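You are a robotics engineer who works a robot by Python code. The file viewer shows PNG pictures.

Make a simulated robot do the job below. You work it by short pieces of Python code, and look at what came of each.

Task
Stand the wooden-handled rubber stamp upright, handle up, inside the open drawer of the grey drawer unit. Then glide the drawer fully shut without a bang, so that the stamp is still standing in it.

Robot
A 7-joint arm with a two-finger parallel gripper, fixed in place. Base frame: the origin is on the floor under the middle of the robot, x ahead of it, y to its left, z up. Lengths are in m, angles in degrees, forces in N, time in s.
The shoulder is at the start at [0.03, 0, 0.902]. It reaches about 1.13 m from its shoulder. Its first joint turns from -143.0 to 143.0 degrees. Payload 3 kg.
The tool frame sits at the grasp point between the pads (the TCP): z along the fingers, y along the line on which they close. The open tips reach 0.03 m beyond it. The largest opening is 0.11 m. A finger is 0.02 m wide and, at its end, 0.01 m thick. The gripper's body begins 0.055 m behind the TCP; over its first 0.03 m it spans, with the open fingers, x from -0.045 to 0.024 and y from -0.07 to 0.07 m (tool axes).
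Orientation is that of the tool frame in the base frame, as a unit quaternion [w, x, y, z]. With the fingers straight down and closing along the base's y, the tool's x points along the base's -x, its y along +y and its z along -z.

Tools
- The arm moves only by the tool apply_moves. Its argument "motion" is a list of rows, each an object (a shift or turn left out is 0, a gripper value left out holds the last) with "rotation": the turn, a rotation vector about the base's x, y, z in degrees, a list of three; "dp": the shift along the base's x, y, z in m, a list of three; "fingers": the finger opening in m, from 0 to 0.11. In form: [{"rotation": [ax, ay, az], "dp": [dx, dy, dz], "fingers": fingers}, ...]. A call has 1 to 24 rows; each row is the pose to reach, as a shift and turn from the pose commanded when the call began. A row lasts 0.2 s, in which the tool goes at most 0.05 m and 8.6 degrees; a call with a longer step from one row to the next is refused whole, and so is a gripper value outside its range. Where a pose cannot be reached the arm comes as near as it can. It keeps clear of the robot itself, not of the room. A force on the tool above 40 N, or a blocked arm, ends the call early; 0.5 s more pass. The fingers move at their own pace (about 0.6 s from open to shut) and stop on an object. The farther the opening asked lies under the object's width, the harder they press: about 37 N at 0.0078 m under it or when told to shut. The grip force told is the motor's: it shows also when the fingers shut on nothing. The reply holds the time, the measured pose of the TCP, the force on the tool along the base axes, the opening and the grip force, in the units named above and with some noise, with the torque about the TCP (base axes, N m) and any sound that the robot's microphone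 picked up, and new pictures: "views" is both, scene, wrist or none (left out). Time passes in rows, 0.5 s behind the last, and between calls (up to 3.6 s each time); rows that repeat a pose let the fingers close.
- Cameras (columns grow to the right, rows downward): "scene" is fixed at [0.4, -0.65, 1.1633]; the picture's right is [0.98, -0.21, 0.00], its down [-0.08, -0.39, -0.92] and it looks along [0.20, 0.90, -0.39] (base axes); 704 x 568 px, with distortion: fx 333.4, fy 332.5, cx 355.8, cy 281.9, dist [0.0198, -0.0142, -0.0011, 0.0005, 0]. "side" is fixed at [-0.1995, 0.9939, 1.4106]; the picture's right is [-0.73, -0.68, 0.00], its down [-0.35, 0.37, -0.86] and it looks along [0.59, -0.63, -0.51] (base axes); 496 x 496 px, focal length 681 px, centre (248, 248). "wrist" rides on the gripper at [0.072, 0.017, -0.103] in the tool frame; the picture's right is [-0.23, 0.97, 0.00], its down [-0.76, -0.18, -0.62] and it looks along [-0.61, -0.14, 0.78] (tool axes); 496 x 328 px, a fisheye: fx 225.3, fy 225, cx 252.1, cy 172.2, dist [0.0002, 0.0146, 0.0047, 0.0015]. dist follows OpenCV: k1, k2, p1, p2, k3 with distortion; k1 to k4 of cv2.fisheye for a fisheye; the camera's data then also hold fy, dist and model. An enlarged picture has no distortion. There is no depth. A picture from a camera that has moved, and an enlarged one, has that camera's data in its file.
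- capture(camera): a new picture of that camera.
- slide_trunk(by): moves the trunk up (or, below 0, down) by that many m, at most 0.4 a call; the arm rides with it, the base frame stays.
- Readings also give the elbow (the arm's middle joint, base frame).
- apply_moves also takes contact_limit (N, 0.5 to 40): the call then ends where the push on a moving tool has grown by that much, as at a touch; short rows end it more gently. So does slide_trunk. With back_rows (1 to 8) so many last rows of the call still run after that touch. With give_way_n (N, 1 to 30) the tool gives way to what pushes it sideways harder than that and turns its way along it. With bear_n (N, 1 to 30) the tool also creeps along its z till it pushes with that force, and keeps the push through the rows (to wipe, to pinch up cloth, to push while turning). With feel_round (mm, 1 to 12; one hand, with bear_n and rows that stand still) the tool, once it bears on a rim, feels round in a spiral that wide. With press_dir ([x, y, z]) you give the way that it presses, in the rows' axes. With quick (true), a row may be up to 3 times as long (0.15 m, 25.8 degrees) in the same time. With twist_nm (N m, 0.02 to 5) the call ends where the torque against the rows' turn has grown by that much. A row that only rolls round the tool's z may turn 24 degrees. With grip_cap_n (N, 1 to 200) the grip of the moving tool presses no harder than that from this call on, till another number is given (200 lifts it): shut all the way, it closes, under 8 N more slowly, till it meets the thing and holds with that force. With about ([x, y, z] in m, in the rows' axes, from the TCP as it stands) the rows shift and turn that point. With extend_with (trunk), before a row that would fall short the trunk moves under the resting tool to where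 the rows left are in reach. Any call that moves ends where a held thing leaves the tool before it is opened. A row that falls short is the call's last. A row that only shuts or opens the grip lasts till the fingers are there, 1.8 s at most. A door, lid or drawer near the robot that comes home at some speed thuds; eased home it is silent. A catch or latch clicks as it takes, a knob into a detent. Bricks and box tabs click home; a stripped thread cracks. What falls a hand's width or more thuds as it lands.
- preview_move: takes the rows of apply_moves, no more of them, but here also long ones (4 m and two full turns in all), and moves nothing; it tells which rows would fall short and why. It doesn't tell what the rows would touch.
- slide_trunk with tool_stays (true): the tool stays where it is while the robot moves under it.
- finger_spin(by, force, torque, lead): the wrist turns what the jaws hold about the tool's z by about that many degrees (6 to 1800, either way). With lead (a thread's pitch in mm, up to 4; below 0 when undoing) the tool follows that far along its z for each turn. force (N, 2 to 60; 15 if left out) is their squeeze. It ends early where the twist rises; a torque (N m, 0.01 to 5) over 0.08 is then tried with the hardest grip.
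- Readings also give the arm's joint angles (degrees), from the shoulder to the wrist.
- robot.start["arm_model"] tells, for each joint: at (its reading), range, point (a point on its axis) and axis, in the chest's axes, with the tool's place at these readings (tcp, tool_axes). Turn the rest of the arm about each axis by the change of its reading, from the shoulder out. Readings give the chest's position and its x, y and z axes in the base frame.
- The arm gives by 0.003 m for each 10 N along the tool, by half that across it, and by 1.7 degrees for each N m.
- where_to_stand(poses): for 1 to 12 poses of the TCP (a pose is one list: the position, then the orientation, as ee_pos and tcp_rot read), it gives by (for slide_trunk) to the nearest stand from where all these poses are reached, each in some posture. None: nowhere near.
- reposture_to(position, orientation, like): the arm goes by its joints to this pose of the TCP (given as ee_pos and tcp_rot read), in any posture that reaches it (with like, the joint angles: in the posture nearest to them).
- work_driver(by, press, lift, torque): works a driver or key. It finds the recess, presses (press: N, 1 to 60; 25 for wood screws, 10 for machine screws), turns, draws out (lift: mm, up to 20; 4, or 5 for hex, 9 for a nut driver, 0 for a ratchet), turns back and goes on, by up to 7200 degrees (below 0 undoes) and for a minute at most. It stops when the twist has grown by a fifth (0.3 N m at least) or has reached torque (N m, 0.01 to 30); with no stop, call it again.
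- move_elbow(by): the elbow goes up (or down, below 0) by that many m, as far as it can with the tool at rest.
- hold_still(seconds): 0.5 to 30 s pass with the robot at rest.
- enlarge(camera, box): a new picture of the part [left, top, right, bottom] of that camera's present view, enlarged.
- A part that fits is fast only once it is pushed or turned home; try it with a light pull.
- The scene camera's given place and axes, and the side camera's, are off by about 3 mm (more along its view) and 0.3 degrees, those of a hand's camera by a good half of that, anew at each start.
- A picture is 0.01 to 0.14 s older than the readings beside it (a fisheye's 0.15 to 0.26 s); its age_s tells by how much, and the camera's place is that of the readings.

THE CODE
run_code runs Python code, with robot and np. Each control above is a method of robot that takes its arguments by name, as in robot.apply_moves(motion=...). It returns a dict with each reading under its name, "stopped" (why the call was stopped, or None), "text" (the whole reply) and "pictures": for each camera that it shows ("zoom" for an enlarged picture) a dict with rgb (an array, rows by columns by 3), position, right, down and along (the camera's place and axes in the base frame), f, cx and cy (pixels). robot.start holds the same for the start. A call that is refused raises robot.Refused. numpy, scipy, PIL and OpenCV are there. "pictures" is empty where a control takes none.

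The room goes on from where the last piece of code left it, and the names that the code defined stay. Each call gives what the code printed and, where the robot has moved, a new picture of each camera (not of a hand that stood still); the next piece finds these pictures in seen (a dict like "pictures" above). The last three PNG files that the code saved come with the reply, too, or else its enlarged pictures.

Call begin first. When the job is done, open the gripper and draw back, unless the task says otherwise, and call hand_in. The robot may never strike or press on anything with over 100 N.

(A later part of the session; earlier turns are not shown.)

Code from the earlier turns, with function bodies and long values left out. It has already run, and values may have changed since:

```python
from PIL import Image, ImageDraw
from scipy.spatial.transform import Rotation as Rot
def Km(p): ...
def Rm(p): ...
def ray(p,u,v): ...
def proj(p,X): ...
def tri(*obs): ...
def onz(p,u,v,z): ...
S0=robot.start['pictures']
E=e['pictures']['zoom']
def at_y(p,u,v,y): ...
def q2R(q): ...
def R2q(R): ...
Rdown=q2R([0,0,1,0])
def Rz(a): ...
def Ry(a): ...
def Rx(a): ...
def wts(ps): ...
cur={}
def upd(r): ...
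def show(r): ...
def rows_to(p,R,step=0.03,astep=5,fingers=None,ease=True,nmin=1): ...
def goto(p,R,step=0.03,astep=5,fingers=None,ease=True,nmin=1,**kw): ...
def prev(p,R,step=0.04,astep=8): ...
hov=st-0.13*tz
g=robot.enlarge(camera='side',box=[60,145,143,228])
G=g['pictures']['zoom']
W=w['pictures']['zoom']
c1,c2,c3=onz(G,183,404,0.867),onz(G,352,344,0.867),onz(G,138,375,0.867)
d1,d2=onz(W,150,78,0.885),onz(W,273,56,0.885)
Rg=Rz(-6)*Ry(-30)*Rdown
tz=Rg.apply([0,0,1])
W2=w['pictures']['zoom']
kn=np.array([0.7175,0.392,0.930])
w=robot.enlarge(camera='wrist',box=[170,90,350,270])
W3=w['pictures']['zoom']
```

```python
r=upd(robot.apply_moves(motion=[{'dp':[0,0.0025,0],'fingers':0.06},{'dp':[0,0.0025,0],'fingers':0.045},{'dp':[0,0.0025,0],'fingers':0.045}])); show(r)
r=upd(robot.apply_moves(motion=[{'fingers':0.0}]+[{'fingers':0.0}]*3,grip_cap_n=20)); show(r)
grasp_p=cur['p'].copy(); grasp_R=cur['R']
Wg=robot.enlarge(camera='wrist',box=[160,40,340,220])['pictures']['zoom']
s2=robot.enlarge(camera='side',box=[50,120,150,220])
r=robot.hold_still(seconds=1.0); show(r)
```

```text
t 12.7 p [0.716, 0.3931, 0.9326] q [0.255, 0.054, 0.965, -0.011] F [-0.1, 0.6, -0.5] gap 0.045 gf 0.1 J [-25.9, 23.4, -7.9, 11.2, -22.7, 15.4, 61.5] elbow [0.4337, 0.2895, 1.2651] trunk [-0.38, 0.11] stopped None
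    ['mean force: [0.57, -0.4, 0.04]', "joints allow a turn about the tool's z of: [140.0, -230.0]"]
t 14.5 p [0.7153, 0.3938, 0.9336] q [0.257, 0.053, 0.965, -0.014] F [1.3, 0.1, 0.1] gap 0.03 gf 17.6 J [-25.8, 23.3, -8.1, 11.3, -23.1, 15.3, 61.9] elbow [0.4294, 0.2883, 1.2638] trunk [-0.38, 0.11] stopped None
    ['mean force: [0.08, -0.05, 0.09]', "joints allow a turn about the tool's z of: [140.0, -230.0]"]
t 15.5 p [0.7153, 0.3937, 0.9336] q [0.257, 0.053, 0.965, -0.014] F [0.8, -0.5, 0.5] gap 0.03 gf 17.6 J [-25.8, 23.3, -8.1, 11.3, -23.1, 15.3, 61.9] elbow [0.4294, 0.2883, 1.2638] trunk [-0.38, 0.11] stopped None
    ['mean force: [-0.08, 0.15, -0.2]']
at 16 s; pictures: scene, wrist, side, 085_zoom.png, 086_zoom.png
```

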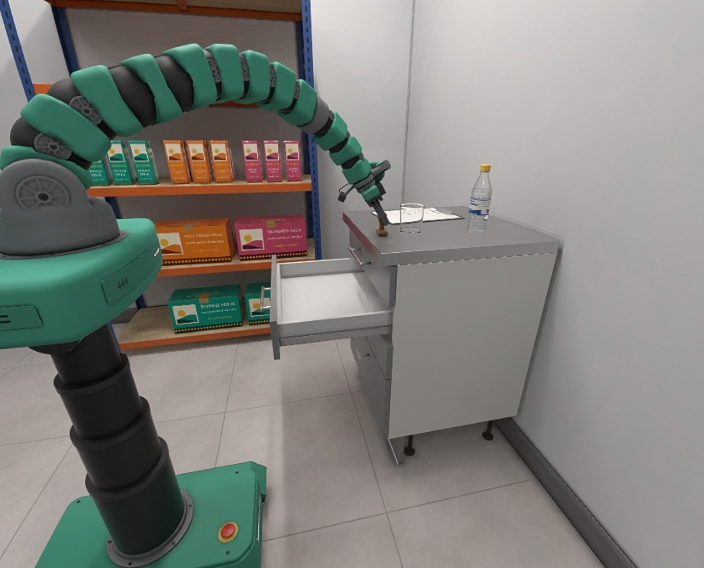

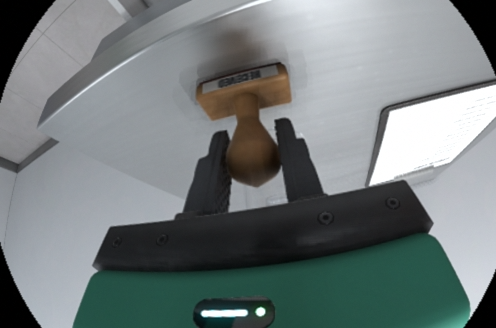

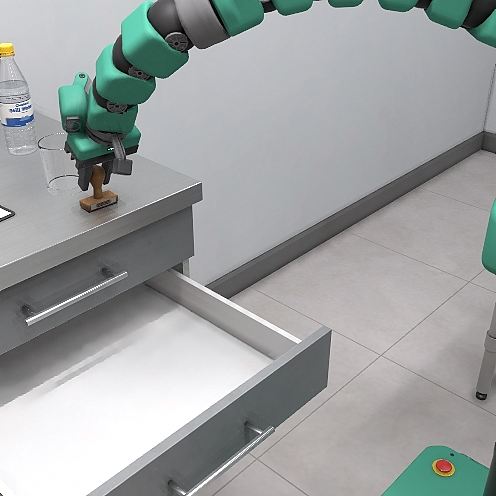

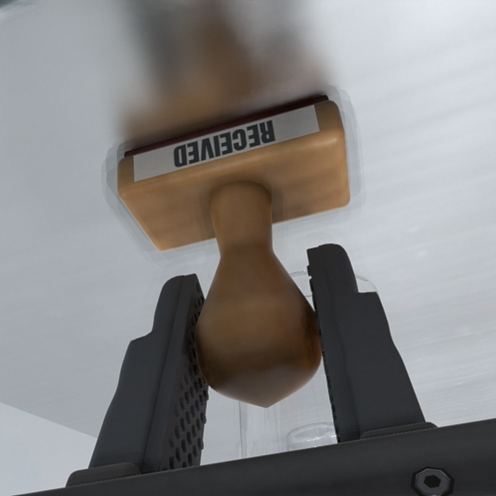

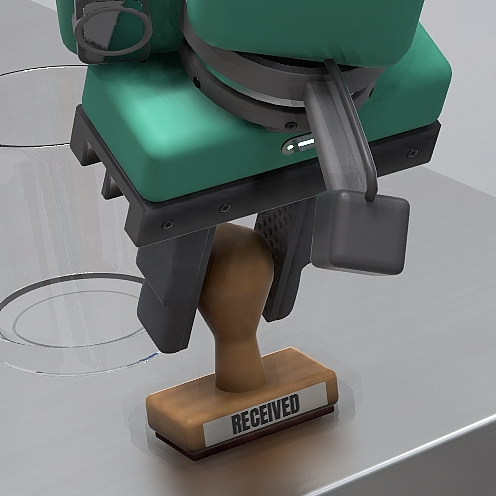

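```python
goto(cur['p']+[-0.01,0,0.06],grasp_R,step=0.015)
goto([0.52,0.47,0.99],grasp_R,step=0.025)
r=robot.hold_still(seconds=1.0); show(r)
Wl=robot.enlarge(camera='wrist',box=[160,40,340,220])['pictures']['zoom']
Rp=Rz(94.6)*grasp_R
print('tool z',Rp.apply([0,0,1]))
rv=(Rp*cur['R'].inv()).as_rotvec(degrees=True)
pl=np.array([0.5,0.52,0.657])
rows=rows_to([0.5,0.52,0.90],Rp,step=0.04,astep=8,ease=False)
for z in (0.85,0.8,0.75,0.7,0.65): rows.append({'dp':list(np.array([0.5,0.52,z])-cur['p']),'rotation':list(rv)})
print(len(rows),robot.preview_move(motion=rows)['text'])
print(wts([([0.5,0.52,z],Rp) for z in (0.64,0.75,0.9)]))
```

```text
t 17.4 p [0.7055, 0.3937, 0.993] q [0.257, 0.053, 0.965, -0.014] F [-0.2, 0.4, -0.8] gap 0.03 gf 17.7 J [-26.9, 21.1, -7.8, 11.9, -19.9, 16.5, 58.9] elbow [0.4133, 0.2861, 1.3128] trunk [-0.38, 0.11] stopped None
    ["joints allow a turn about the tool's z of: [110.0, -230.0]"]
t 20.6 p [0.5207, 0.4705, 0.9903] q [0.257, 0.052, 0.965, -0.013] F [0.0, 0.3, -1.7] gap 0.03 gf 17.9 J [-31.9, 16.9, -19.9, 17.7, -6.8, 13.9, 77.7] elbow [0.2678, 0.3614, 1.3469] trunk [-0.401, 0.089] stopped None
    ["joints allow a turn about the tool's z of: [90.0, -260.0]"]
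t 21.6 p [0.5207, 0.4704, 0.9903] q [0.257, 0.052, 0.965, -0.013] F [0.4, -0.7, -0.7] gap 0.03 gf 18.5 J [-31.9, 16.9, -19.9, 17.8, -6.9, 13.9, 77.7] elbow [0.2678, 0.3614, 1.3469] trunk [-0.401, 0.089] stopped None
    ['mean force: [-0.17, -0.24, -0.64]']
tool z [ 0.0144  0.4971 -0.8675]
17 every row is in reach
0.0
at 22 s; pictures: scene, wrist, side, 092_zoom.png
```

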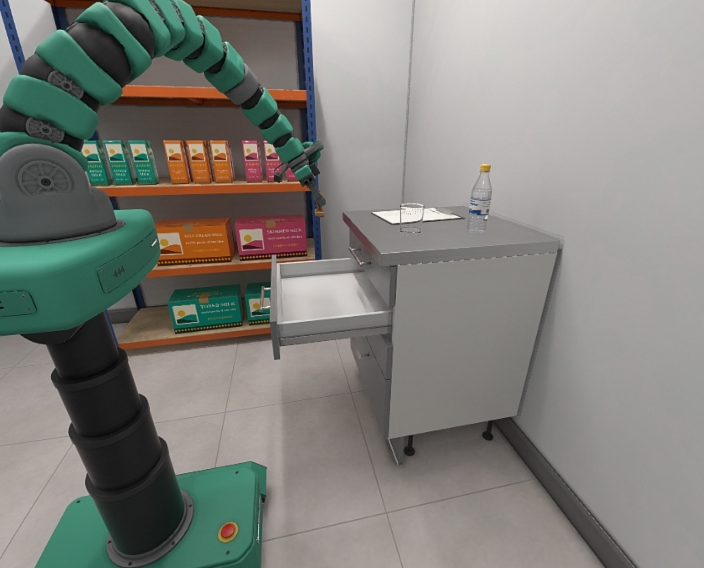

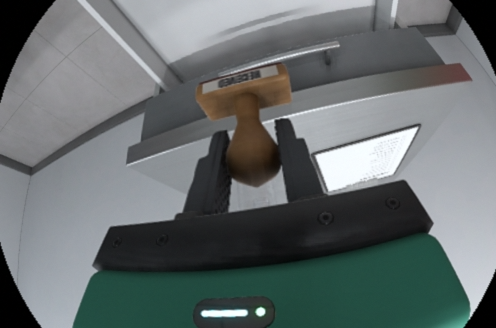

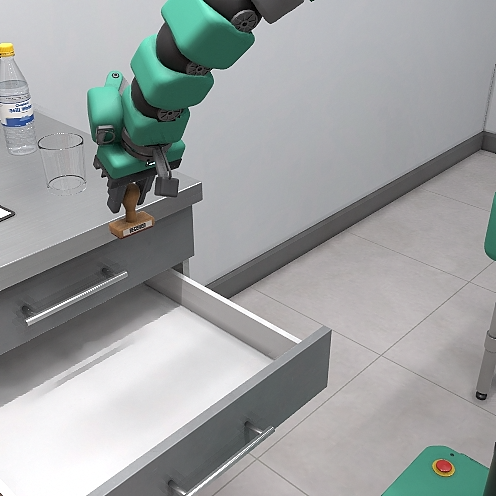

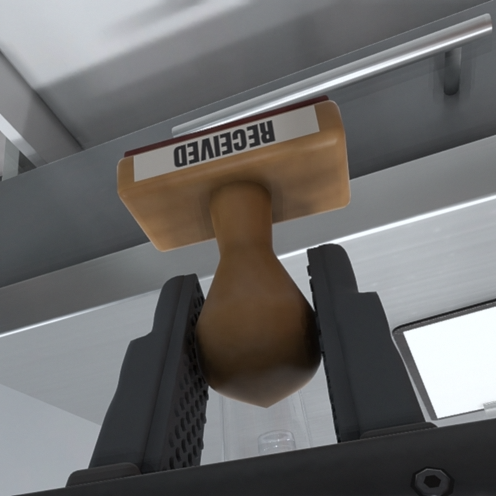

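```python
goto([0.49,0.52,0.90],Rp,step=0.03,astep=6.2)
goto([0.49,0.52,0.76],Rp,step=0.02)
s=robot.enlarge(camera='scene',box=[255,190,405,340])
```

```text
t 27.0 p [0.4901, 0.5207, 0.8991] q [0.186, -0.674, 0.692, 0.179] F [0.7, -0.6, -0.1] gap 0.03 gf 17.9 J [-75.1, 19.9, 29.8, 15.3, 4.2, 11.6, -74.8] elbow [0.3675, 0.2745, 1.2691] trunk [-0.401, 0.089] stopped None
    ["joints allow a turn about the tool's z of: [260.0, -90.0]"]
t 29.6 p [0.4892, 0.5201, 0.7589] q [0.186, -0.674, 0.692, 0.179] F [-0.7, -0.6, -0.6] gap 0.03 gf 18.3 J [-79.8, 28.1, 29.4, 12.3, 38.4, 12.7, -97.4] elbow [0.3537, 0.3236, 1.1494] trunk [-0.401, 0.089] stopped None
    ["joints allow a turn about the tool's z of: [280.0, -80.0]"]
at 30 s; pictures: scene, wrist, side, 098_zoom.png
```

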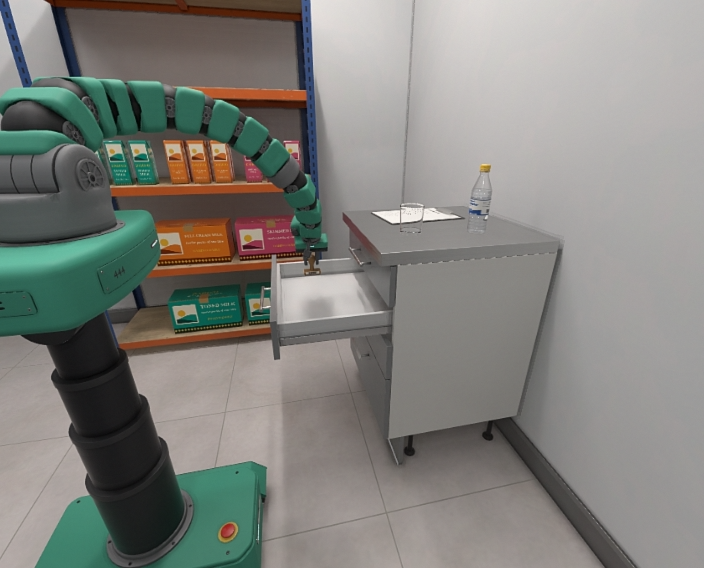

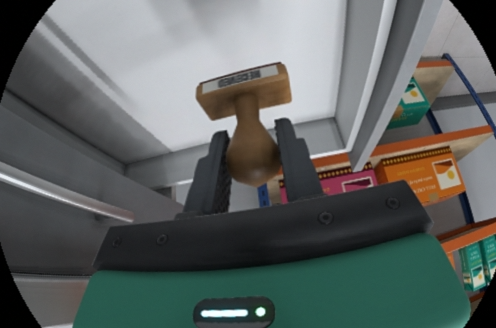

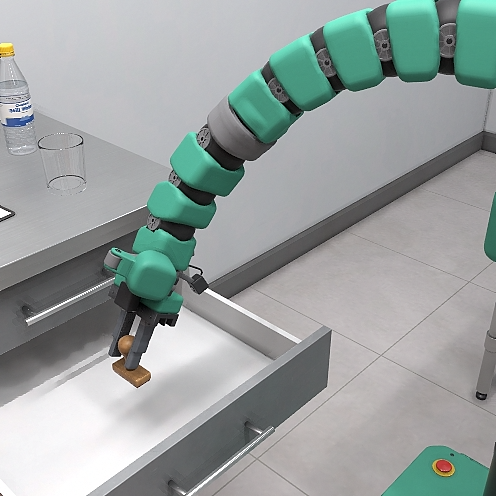

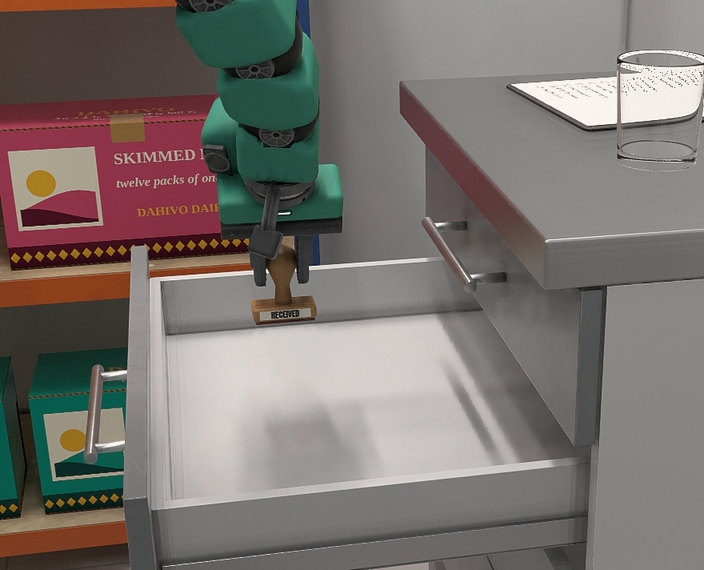

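```python
goto([0.49,0.52,0.69],Rp,step=0.012,contact_limit=4)
if not cur['r']['stopped']:
    rows=[{'dp':[0,0,-0.002*i]} for i in range(1,25)]
    r=upd(robot.apply_moves(motion=rows,contact_limit=2.0)); show(r)
r=upd(robot.hold_still(seconds=1.0)); show(r); print(r['ft_torque'])
Wp=robot.enlarge(camera='wrist',box=[160,40,340,220])['pictures']['zoom']
s=robot.enlarge(camera='scene',box=[285,265,345,325])
s2=robot.enlarge(camera='side',box=[90,350,190,450])
```

```text
t 32.9 p [0.4922, 0.5193, 0.6917] q [0.184, -0.67, 0.696, 0.181] F [-0.1, 0.4, 0.6] gap 0.03 gf 17.2 J [-79.5, 32.7, 26.9, 10.3, 53.6, 14.1, -101.6] elbow [0.3478, 0.3347, 1.0804] trunk [-0.401, 0.089] stopped None
    ["joints allow a turn about the tool's z of: [280.0, -80.0]"]
t 37.5 p [0.4913, 0.5178, 0.657] q [0.185, -0.67, 0.696, 0.18] F [-0.1, -0.3, 3.1] gap 0.03 gf 17.7 J [-72.5, 31.1, 23.2, 12.2, 53.5, 12.1, -104.9] elbow [0.3653, 0.331, 1.0562] trunk [-0.367, 0.123] stopped stopped in row 20: the force on the tool changed by as much as was asked; the commanded pose now lies on the row's line, as far along as the tool got
    ["joints allow a turn about the tool's z of: [280.0, -70.0]", "stopped in row 20: the force on the tool changed by as much as was asked; the commanded pose now lies on the row's line, as far along as the tool got"]
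t 38.5 p [0.4911, 0.518, 0.657] q [0.184, -0.67, 0.696, 0.181] F [0.5, 0.4, 1.5] gap 0.03 gf 17.9 J [-72.5, 31.1, 23.2, 12.2, 53.5, 12.1, -104.9] elbow [0.3653, 0.331, 1.0562] trunk [-0.36, 0.13] stopped None
    ['mean force: [0.36, -0.09, 2.46]']
[-0.05, -0.13, 0.0]
at 38 s; pictures: scene, wrist, side, 103_zoom.png, 104_zoom.png, 105_zoom.png
```

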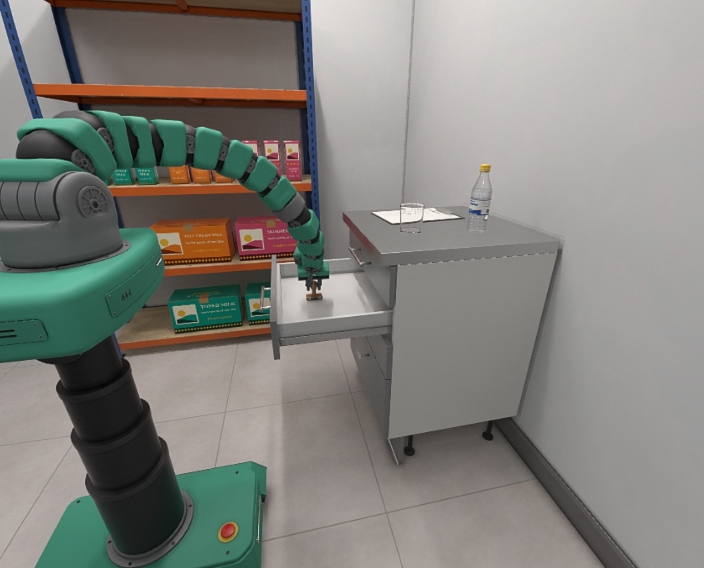

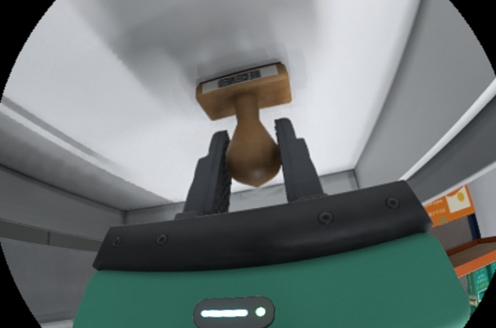

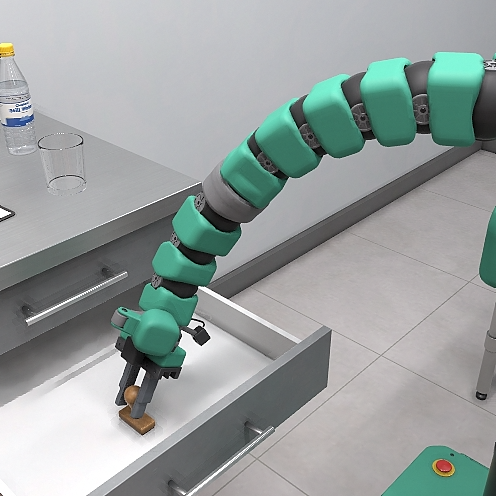

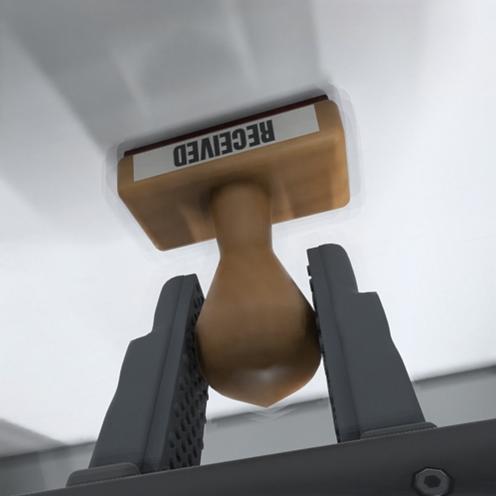

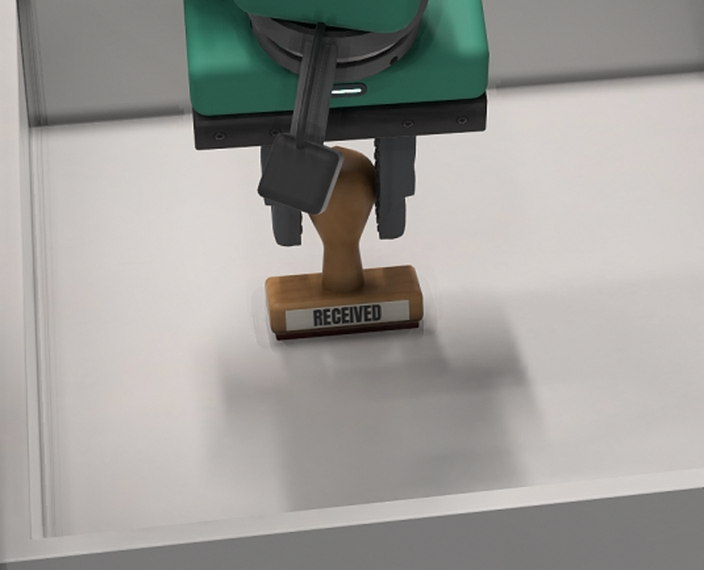

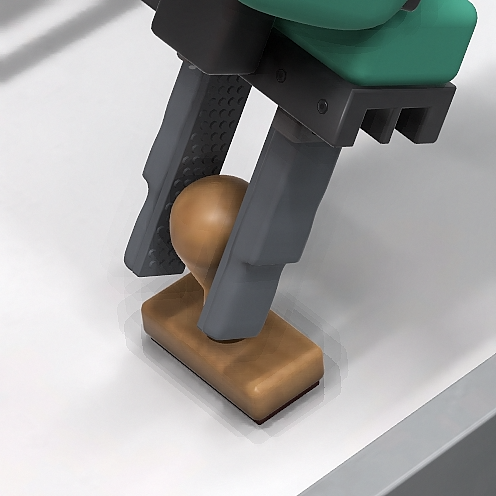

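```python
r=upd(robot.apply_moves(motion=[{'fingers':g_} for g_ in (0.034,0.038,0.044,0.052,0.062,0.075,0.075)])); show(r)
tzp=cur['R'].apply([0,0,1])
goto(cur['p']-0.07*tzp,Rp,step=0.01)
goto([0.48,0.48,0.86],Rp,step=0.025)
s=robot.enlarge(camera='scene',box=[285,265,345,325]); Ss=s['pictures']['zoom']
s2=robot.enlarge(camera='side',box=[90,350,190,450]); Sd=s2['pictures']['zoom']
```

```text
t 40.2 p [0.4916, 0.5189, 0.6553] q [0.184, -0.67, 0.696, 0.182] F [-0.7, 0.0, 0.3] gap 0.0749 gf 0.0 J [-72.5, 31.1, 23.1, 12.2, 53.4, 12.1, -104.7] elbow [0.3669, 0.3333, 1.0536] trunk [-0.36, 0.13] stopped None
    ['mean force: [0.17, 0.03, 0.41]', "joints allow a turn about the tool's z of: [280.0, -70.0]"]
t 42.7 p [0.491, 0.4835, 0.7155] q [0.182, -0.673, 0.694, 0.179] F [0.4, 0.8, 0.4] gap 0.0749 gf 0.1 J [-68.1, 26.1, 25.2, 16.1, 41.5, 9.8, -106.8] elbow [0.3899, 0.2894, 1.1245] trunk [-0.36, 0.13] stopped None
    ["joints allow a turn about the tool's z of: [290.0, -70.0]"]
t 44.9 p [0.4789, 0.4824, 0.8614] q [0.185, -0.674, 0.693, 0.178] F [-0.1, 0.1, -0.1] gap 0.0749 gf 0.1 J [-51.2, 18.7, 13.9, 21.7, 29.9, 7.5, -89.4] elbow [0.3924, 0.2566, 1.2617] trunk [-0.36, 0.13] stopped None
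    ["joints allow a turn about the tool's z of: [270.0, -100.0]"]
at 45 s; pictures: scene, wrist, side, 110_zoom.png, 111_zoom.png
```

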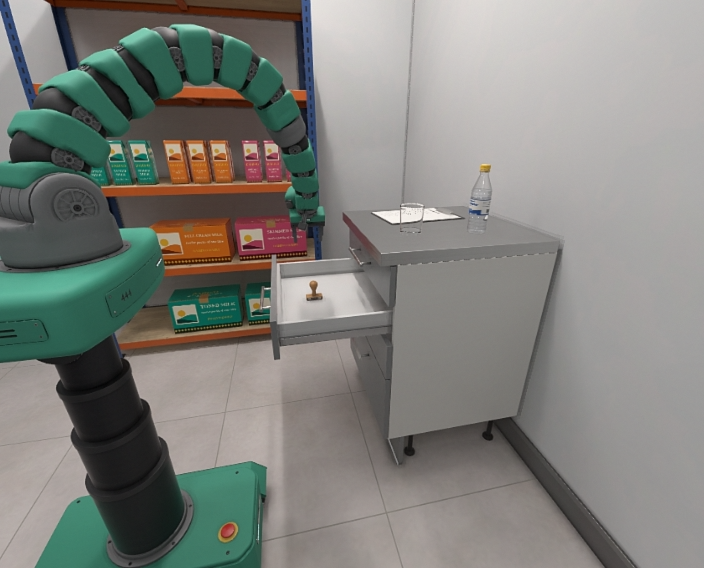

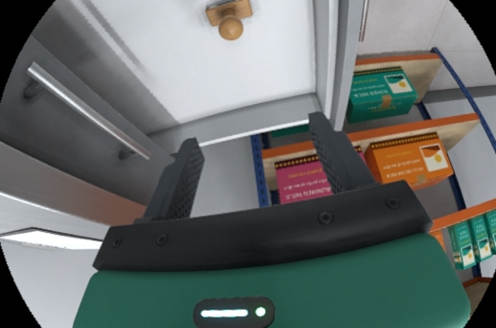

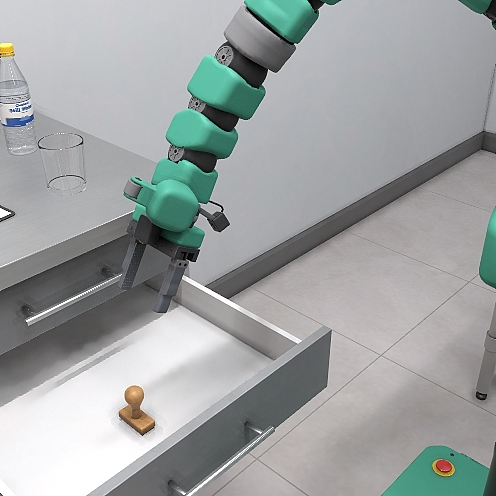

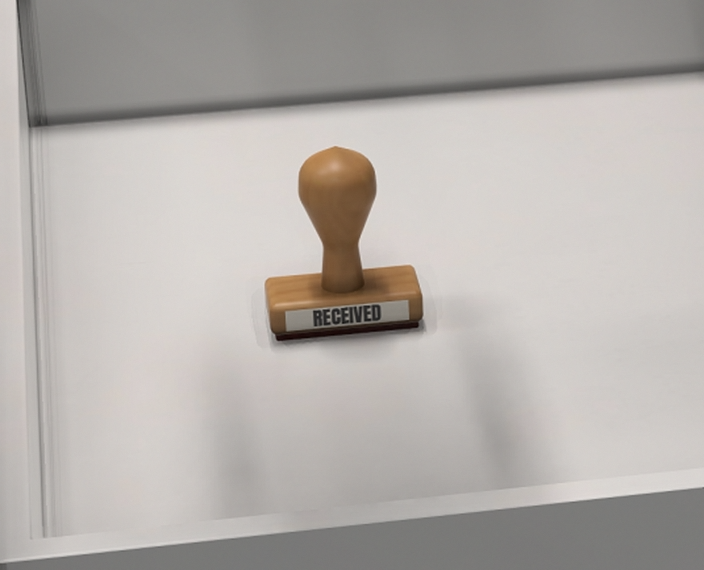

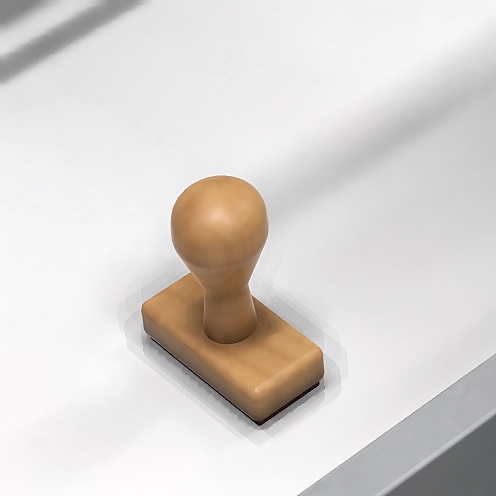

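```python
print('stamp top',tri((Ss,336,146),(Sd,219,180)))
print('shelf foot',onz(S0['scene'],240,338,0.0))
bar=np.array([0.300,0.501,0.625])
def Rh(t,roll,phi):
    R0=Ry(-t)*Rdown*Rz(roll)
    ax=np.array([np.cos(np.radians(t)),0,np.sin(np.radians(t))])
    return Rot.from_rotvec(ax*np.radians(phi))*R0
def prevpath(ps):
    rows=[{'dp':[float(v) for v in np.array(p)-cur['p']],'rotation':[float(v) for v in (R*cur['R'].inv()).as_rotvec(degrees=True)]} for p,R in ps]
    return robot.preview_move(motion=rows)['text']
for t in (60,72):
  for roll in (-90,90):
    for phi in (0,20):
        R=Rh(t,roll,phi); z_=R.apply([0,0,1])
        g0=bar-0.015*z_; pre=bar-0.08*z_
        ps=[([pre[0],pre[1],0.86],R),(pre,R),(g0,R)]+[(g0+[d,0,0],R) for d in (0.1,0.2,0.3,0.36)]
        print(t,roll,phi,z_,round(np.degrees((R*cur['R'].inv()).magnitude())),wts(ps[1:]),prevpath(ps))
```

```text
stamp top (array([0.4911, 0.5203, 0.6713]), array([0.002, 0.002]))
shelf foot [0.0659 1.2683 0.    ]
60 -90 0 [ 0.866  0.    -0.5  ] 66 -0.1 would fall short: row 7 (row 7: joint 2 at its end (1 is at the shoulder); short by 0.009 m and 0.0 degrees; the last pose is in reach with the trunk moved by -0.05 m; with extend_with the robot looks for a place from which the rows are in reach)
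60 -90 20 [ 0.8138  0.342  -0.4698] 60 0.0 every row is in reach
60 90 0 [ 0.866  0.    -0.5  ] 164 -0.1 would fall short: row 7 (row 7: joint 2 at its end (1 is at the shoulder); short by 0.009 m and 0.0 degrees; the last pose is in reach with the trunk moved by -0.05 m; with extend_with the robot looks for a place from which the rows are in reach)
60 90 20 [ 0.8138  0.342  -0.4698] 154 0.0 would fall short: row 1, 2, 3, 4, 5, 6, 7 (row 1: joint 4, 5 at its end (1 is at the shoulder); short by 0.1 m and 63.0 degrees; another posture of the arm reaches the last pose; with extend_with the robot looks for a place from which the rows are in reach)
72 -90 0 [ 0.9511 -0.     -0.309 ] 77 -0.1 would fall short: row 6, 7 (row 6: joint 2 at its end (1 is at the shoulder); short by 0.025 m and 0.0 degrees; the last pose is in reach with the trunk moved by -0.05 m; with extend_with the robot looks for a place from which the rows are in reach)
72 -90 20 [ 0.8937  0.342  -0.2904] 72 0.0 every row is in reach
72 90 0 [ 0.9511  0.     -0.309 ] 161 -0.1 would fall short: row 1, 2, 3, 4, 5, 6, 7 (row 1: joint 3, 4, 5 at its end (1 is at the shoulder); short by 0.09 m and 57.0 degrees; the last pose is in reach with the trunk moved by -0.05 m; with extend_with the robot looks for a place from which the rows are in reach)
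72 90 20 [ 0.8937  0.342  -0.2904] 150 0.0 would fall short: row 1, 2, 3, 4, 5, 6, 7 (row 1: joint 4, 5 at its end (1 is at the shoulder); short by 0.112 m and 66.0 degrees; another posture of the arm reaches the last pose; with extend_with the robot looks for a place from which the rows are in reach)
at 45 s; pictures: scene, wrist, side
```

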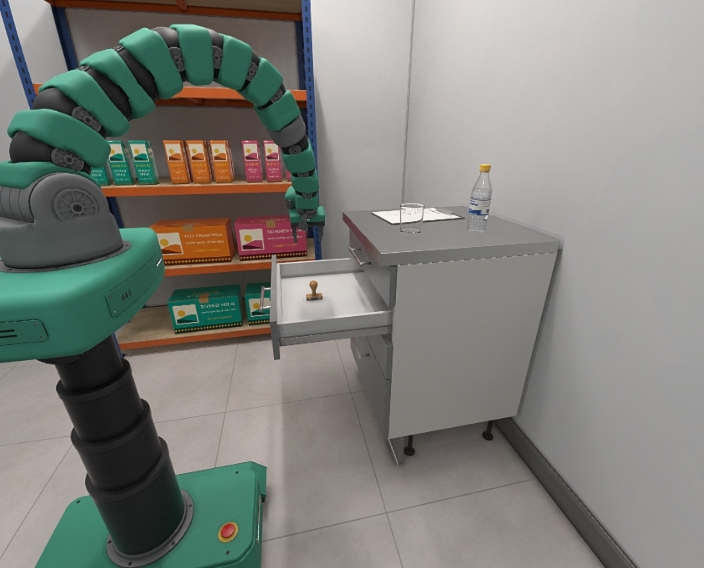

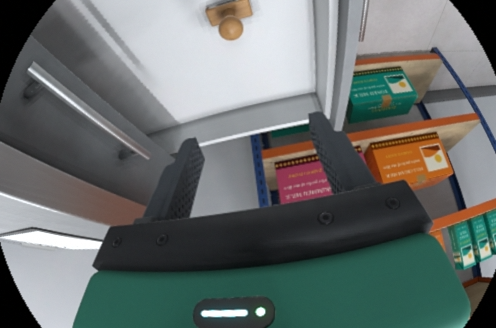

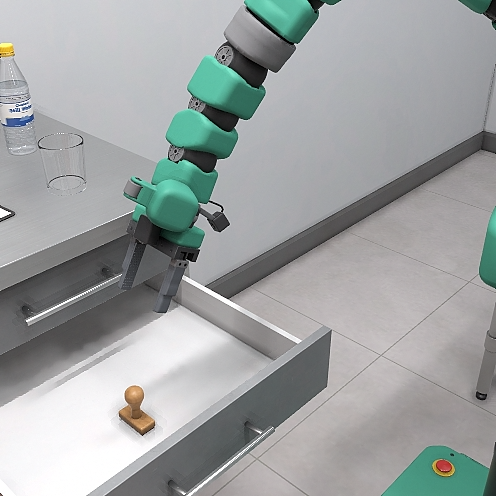

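```python
RH=Rh(70,-90,18); zh=RH.apply([0,0,1]); print(zh,RH.apply([0,1,0]))
pre=bar-0.10*zh
prev([pre[0],pre[1],0.87],RH)
goto([pre[0],pre[1],0.87],RH,step=0.03,astep=5,fingers=0.05)
r=upd(robot.slide_trunk(by=-0.12)); show(r)
g0=bar-0.015*zh
print(prevpath([(pre,RH),(g0,RH)]+[(g0+[d,0,0],RH) for d in (0.05,0.1,0.15,0.2,0.25,0.3,0.35,0.38)]))
```

```text
[ 0.8937  0.309  -0.3253] [-0.342   0.     -0.9397]
every row is in reach
t 49.7 p [0.21, 0.4679, 0.8683] q [-0.491, 0.637, -0.507, 0.31] F [0.3, 0.1, 0.4] gap 0.0502 gf 0.0 J [-111.8, 20.4, 29.2, 31.3, 42.2, -33.6, -90.3] elbow [0.0621, 0.3874, 1.1794] trunk [-0.36, 0.13] stopped None
    ["joints allow a turn about the tool's z of: [270.0, -90.0]"]
t 51.8 p [0.211, 0.4669, 0.7482] q [-0.491, 0.637, -0.507, 0.31] F [-0.8, 0.3, -0.4] gap 0.0502 gf 0.1 J [-111.7, 20.4, 29.4, 31.3, 41.9, -33.6, -90.4] elbow [0.0638, 0.3868, 1.0566] trunk [-0.275, 0.215] stopped None
every row is in reach
at 52 s; pictures: scene, wrist, side
```

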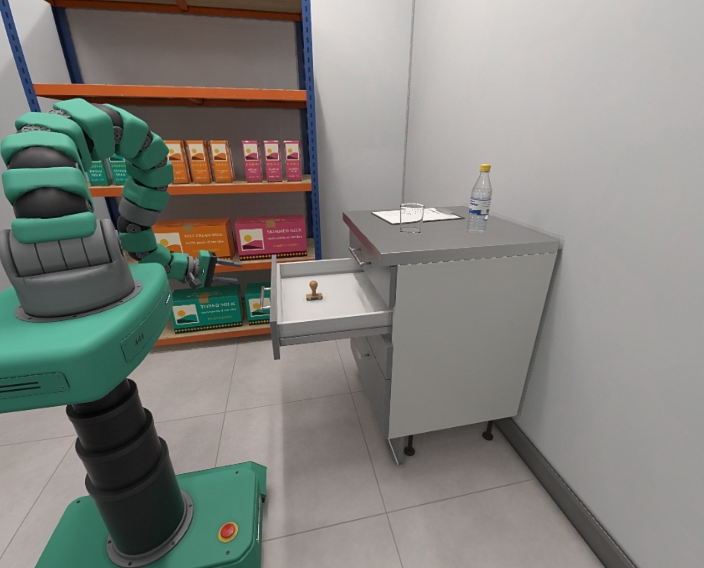

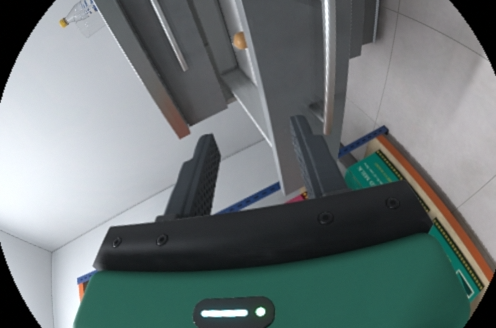

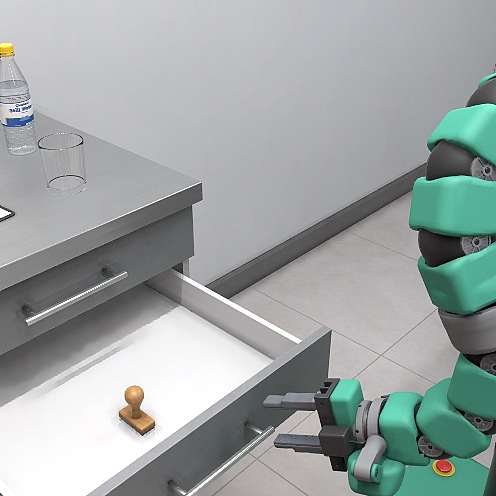

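```python
Wa=robot.enlarge(camera='wrist',box=[150,0,370,200])['pictures']['zoom']
goto(pre,RH,step=0.015,fingers=0.05)
Wb=robot.enlarge(camera='wrist',box=[150,0,370,220])['pictures']['zoom']
def overlay(p,pts,name):
    im=Image.fromarray(np.array(p['rgb'],np.uint8)); d=ImageDraw.Draw(im)
    for X in pts:
        u,v=proj(p,X); d.ellipse([u-2,v-2,u+2,v+2],fill=(255,0,0))
    im.save(name)
bp=[[bar[0],y,bar[2]] for y in np.linspace(0.402,0.6,11)]
overlay(Wa,bp+[[0.689,y,0.694] for y in np.linspace(0.3,0.8,11)],'wa.png'); overlay(Wb,bp,'wb.png')
Sh=robot.enlarge(camera='side',box=[160,376,320,496])['pictures']['zoom']; overlay(Sh,bp+[cur['p']],'sh.png')
```

```text
t 54.2 p [0.2081, 0.4715, 0.657] q [-0.491, 0.636, -0.508, 0.31] F [0.9, 0.5, 1.3] gap 0.0502 gf 0.1 J [-122.2, 26.5, 27.3, 26.7, 49.1, -28.1, -81.3] elbow [-0.0016, 0.4047, 0.9781] trunk [-0.275, 0.215] stopped None
    ["joints allow a turn about the tool's z of: [260.0, -100.0]"]
at 54 s; pictures: scene, wrist, side, wa.png, wb.png, sh.png
```

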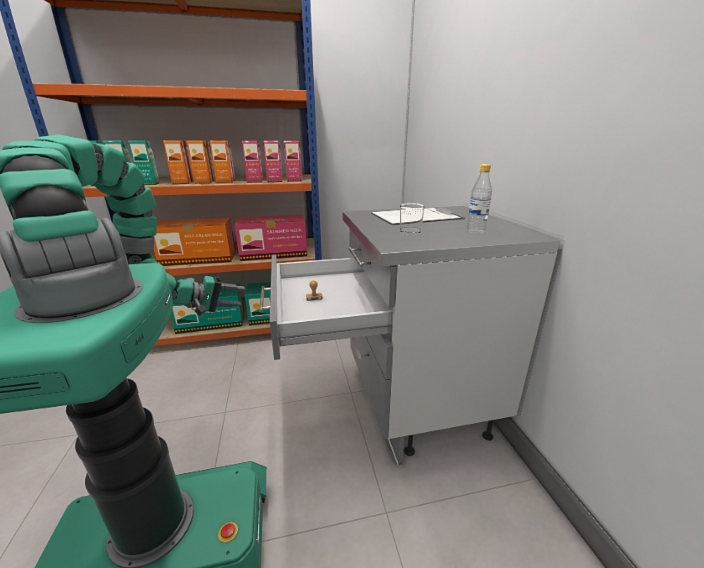

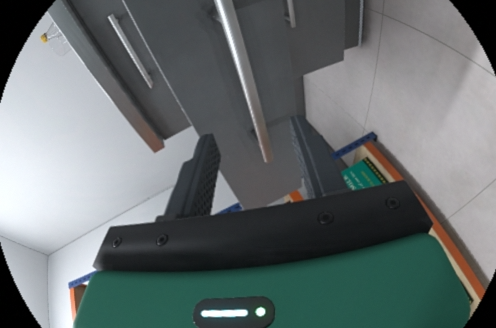

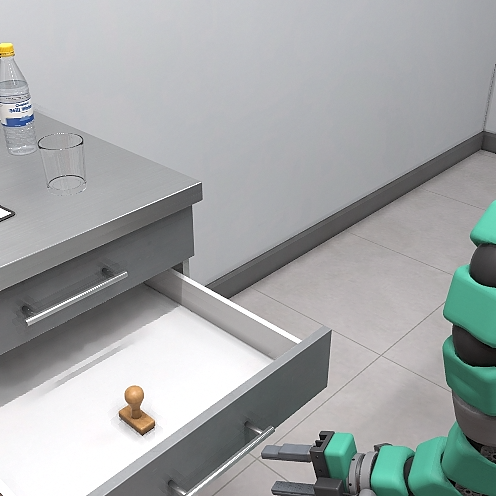

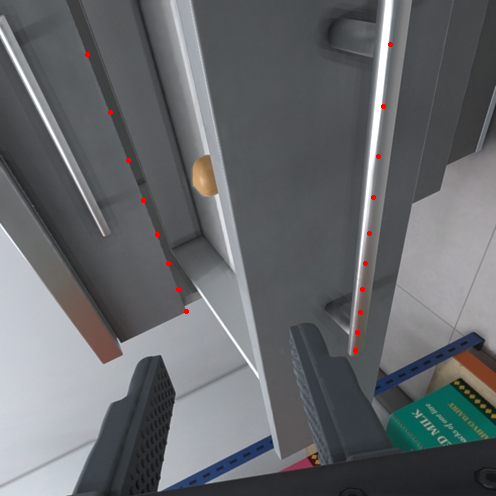

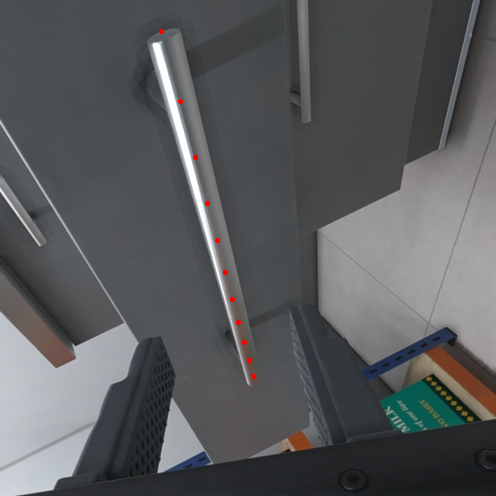

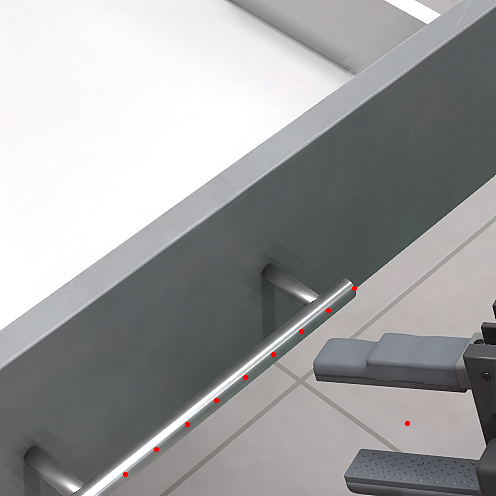

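```python
def line_xz(obs):
    A=[];b=[]
    for p,u,v in obs:
        o,d=ray(p,u,v); n=np.array([d[2],-d[0]]); n/=np.linalg.norm(n); A.append(n); b.append(n@o[[0,2]])
    A=np.array(A);b=np.array(b);x=np.linalg.lstsq(A,b,rcond=None)[0]; return x,A@x-b
print(line_xz([(Wa,381,106),(Wa,371,197),(Wb,180,101),(Wb,206,203),(Wb,223,272)]))
print(line_xz([(Wa,381,106),(Wa,371,197),(Wb,180,101),(Wb,206,203),(Wb,223,272),(Sh,245,372),(Sh,300,330)]))
bar=np.array([0.302,0.501,0.6255])
g0=bar-0.014*zh
goto(bar-0.04*zh,RH,step=0.012,fingers=0.05)
goto(g0,RH,step=0.006,fingers=0.05,contact_limit=4)
Wc=robot.enlarge(camera='wrist',box=[150,40,370,240])['pictures']['zoom']
bp=[[bar[0],y,bar[2]] for y in np.linspace(0.402,0.6,11)]
overlay(Wc,bp,'wc.png')
Sh=robot.enlarge(camera='side',box=[160,376,320,496])['pictures']['zoom']; overlay(Sh,bp+[cur['p']],'sh.png')
Sc=robot.enlarge(camera='scene',box=[220,260,300,330])['pictures']['zoom']; overlay(Sc,[cur['p']],'sc.png')
```

```text
(array([0.3015, 0.6254]), array([ 0.    ,  0.    , -0.0006, -0.0001,  0.0007]))
(array([0.3018, 0.6252]), array([-0.0001, -0.0001, -0.0005, -0.0001,  0.0007,  0.0006, -0.0004]))
t 56.0 p [0.2674, 0.4882, 0.6399] q [-0.491, 0.635, -0.509, 0.31] F [0.3, 1.2, -0.2] gap 0.0502 gf 0.0 J [-116.2, 28.1, 26.1, 25.0, 44.9, -26.3, -82.1] elbow [0.0382, 0.416, 0.9583] trunk [-0.275, 0.215] stopped None
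    ["joints allow a turn about the tool's z of: [260.0, -100.0]"]
t 57.7 p [0.2907, 0.4962, 0.63] q [-0.492, 0.635, -0.509, 0.31] F [-0.3, 0.7, 0.1] gap 0.0502 gf 0.0 J [-117.0, 29.0, 27.5, 23.6, 43.0, -24.9, -83.4] elbow [0.0485, 0.4124, 0.9458] trunk [-0.275, 0.215] stopped None
    ["joints allow a turn about the tool's z of: [260.0, -90.0]"]
at 58 s; pictures: scene, wrist, side, wc.png, sh.png, sc.png
```

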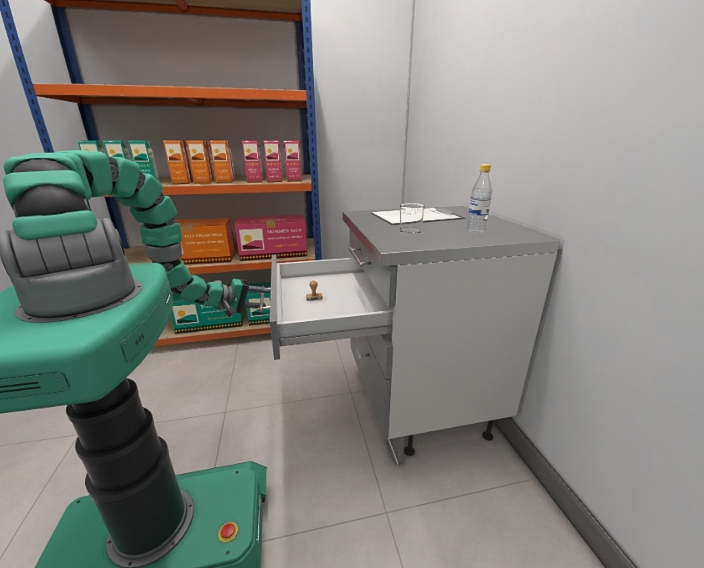

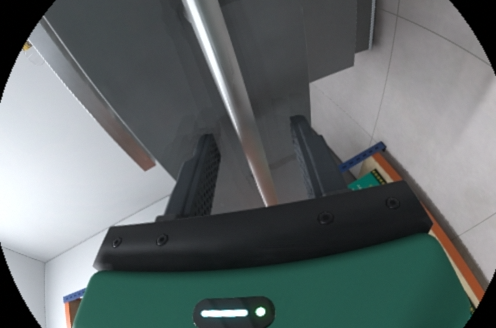

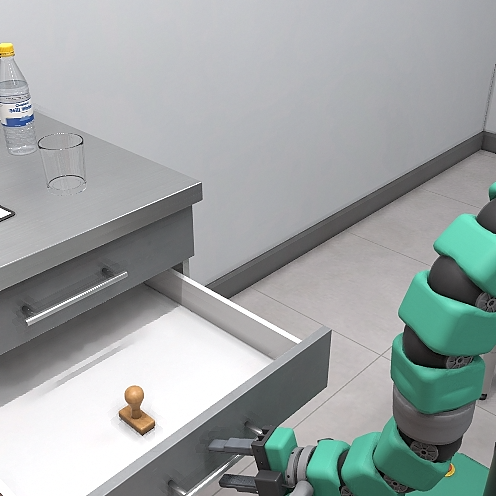

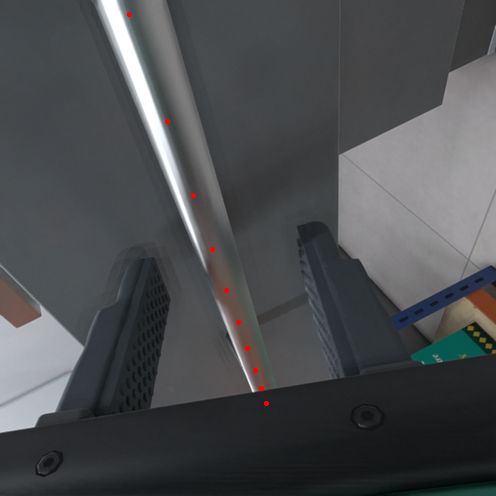

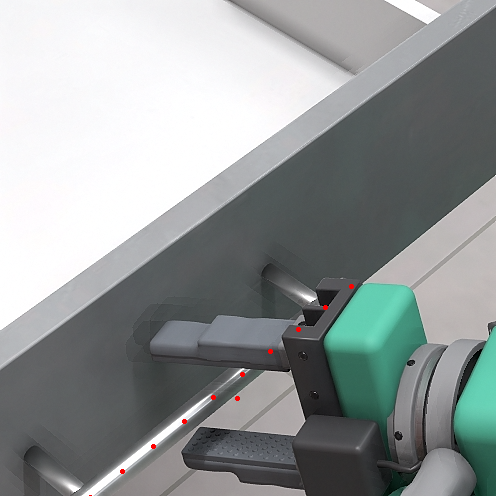

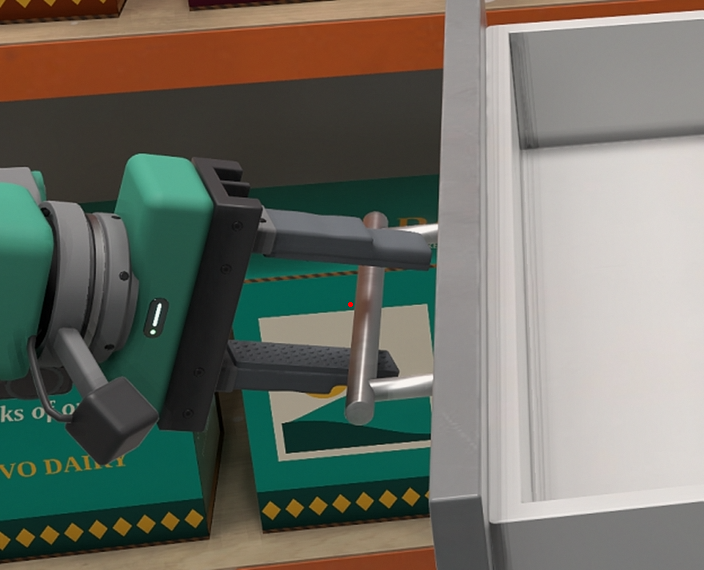

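```python
r=upd(robot.apply_moves(motion=[{'fingers':0.035},{'fingers':0.024},{'fingers':0.024}])); show(r)
r=upd(robot.apply_moves(motion=[{'fingers':0.0}]*4,grip_cap_n=20)); show(r)
h0=cur['p'].copy()
def push(d,n,dy=0,dz=0,hold=2,**kw):
    rows=[]
    for i in range(1,n+1):
        s=i/n; s=0.5-0.5*np.cos(np.pi*s)
        rows.append({'dp':[float(d*s),float(dy*s),float(dz*s)]})
    rows+= [rows[-1]]*hold
    r=upd(robot.apply_moves(motion=rows,**kw)); show(r); print('   torque',r['ft_torque'],'moved',cur['p']-h0); return r
push(0.04,16,contact_limit=20)
s2=robot.enlarge(camera='side',box=[60,330,180,450])
```

```text
t 59.3 p [0.2907, 0.4967, 0.6298] q [-0.491, 0.636, -0.509, 0.31] F [0.1, -0.2, -0.1] gap 0.0253 gf 0.1 J [-116.9, 29.1, 27.4, 23.6, 43.1, -24.8, -83.5] elbow [0.0485, 0.4124, 0.9458] trunk [-0.275, 0.215] stopped None
    ['mean force: [-0.14, 0.08, 0.09]', "joints allow a turn about the tool's z of: [260.0, -90.0]"]
t 61.1 p [0.2898, 0.497, 0.6293] q [-0.49, 0.637, -0.509, 0.308] F [0.2, -0.7, -0.1] gap 0.0114 gf 19.0 J [-116.9, 29.1, 27.4, 23.6, 43.0, -24.8, -83.3] elbow [0.0485, 0.4124, 0.9458] trunk [-0.275, 0.215] stopped None
    ['mean force: [-0.41, -0.05, -0.23]', "joints allow a turn about the tool's z of: [260.0, -90.0]"]
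t 64.9 p [0.3282, 0.4967, 0.6284] q [-0.49, 0.637, -0.509, 0.307] F [-4.4, 1.4, -0.1] gap 0.0114 gf 18.0 J [-112.4, 29.1, 27.9, 23.3, 37.6, -24.5, -84.0] elbow [0.0872, 0.4091, 0.9456] trunk [-0.275, 0.215] stopped None
    ['mean force: [-3.94, 1.23, 0.23]', "joints allow a turn about the tool's z of: [260.0, -90.0]"]
   torque [-0.17, 0.11, 0.13] moved [ 0.0384 -0.0003 -0.0009]
at 65 s; pictures: scene, wrist, side, 149_zoom.png
```

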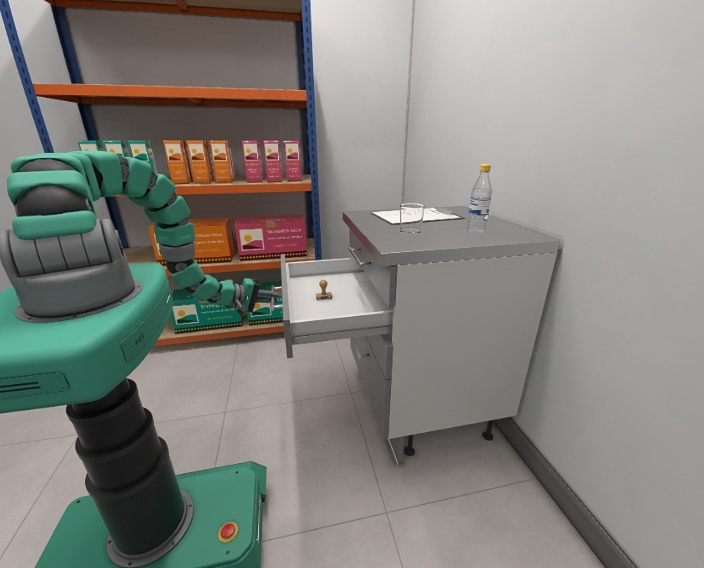

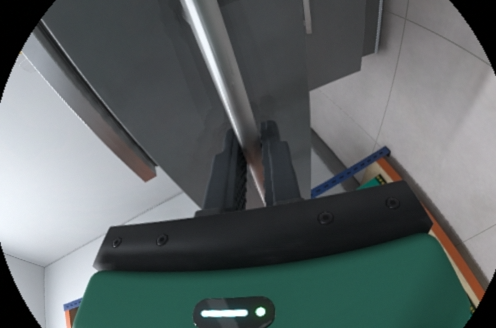

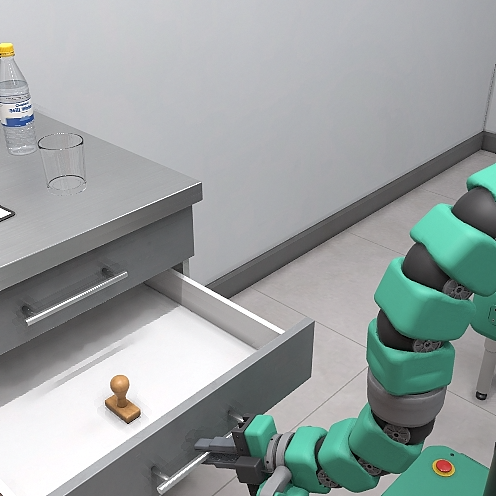

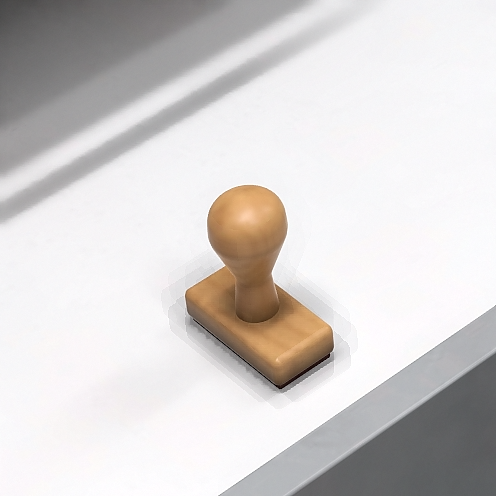

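```python
r=push(0.07,22,contact_limit=15)
if not r['stopped']: r=push(0.07,22,contact_limit=15)
s2=robot.enlarge(camera='side',box=[10,270,130,390])
s=robot.enlarge(camera='scene',box=[310,240,410,330])
```

```text
t 69.9 p [0.4004, 0.4969, 0.629] q [-0.49, 0.637, -0.51, 0.308] F [-3.7, 0.6, 0.7] gap 0.0114 gf 18.4 J [-105.9, 29.7, 28.7, 22.0, 30.1, -22.9, -85.6] elbow [0.1427, 0.4011, 0.9451] trunk [-0.275, 0.215] stopped None
    ['mean force: [-3.05, -0.57, -0.18]', "joints allow a turn about the tool's z of: [250.0, -90.0]"]
   torque [-0.15, 0.08, 0.05] moved [ 0.1106 -0.0001 -0.0003]
t 74.9 p [0.4679, 0.4961, 0.6282] q [-0.491, 0.636, -0.509, 0.308] F [-3.6, -0.3, -0.1] gap 0.0114 gf 18.7 J [-101.4, 30.9, 29.1, 19.7, 25.2, -20.3, -85.8] elbow [0.1882, 0.3919, 0.9336] trunk [-0.275, 0.215] stopped None
    ['mean force: [-3.83, 0.13, -0.21]', "joints allow a turn about the tool's z of: [250.0, -90.0]"]
   torque [-0.05, 0.07, -0.07] moved [ 0.1781 -0.0009 -0.0011]
at 75 s; pictures: scene, wrist, side, 153_zoom.png, 154_zoom.png
```

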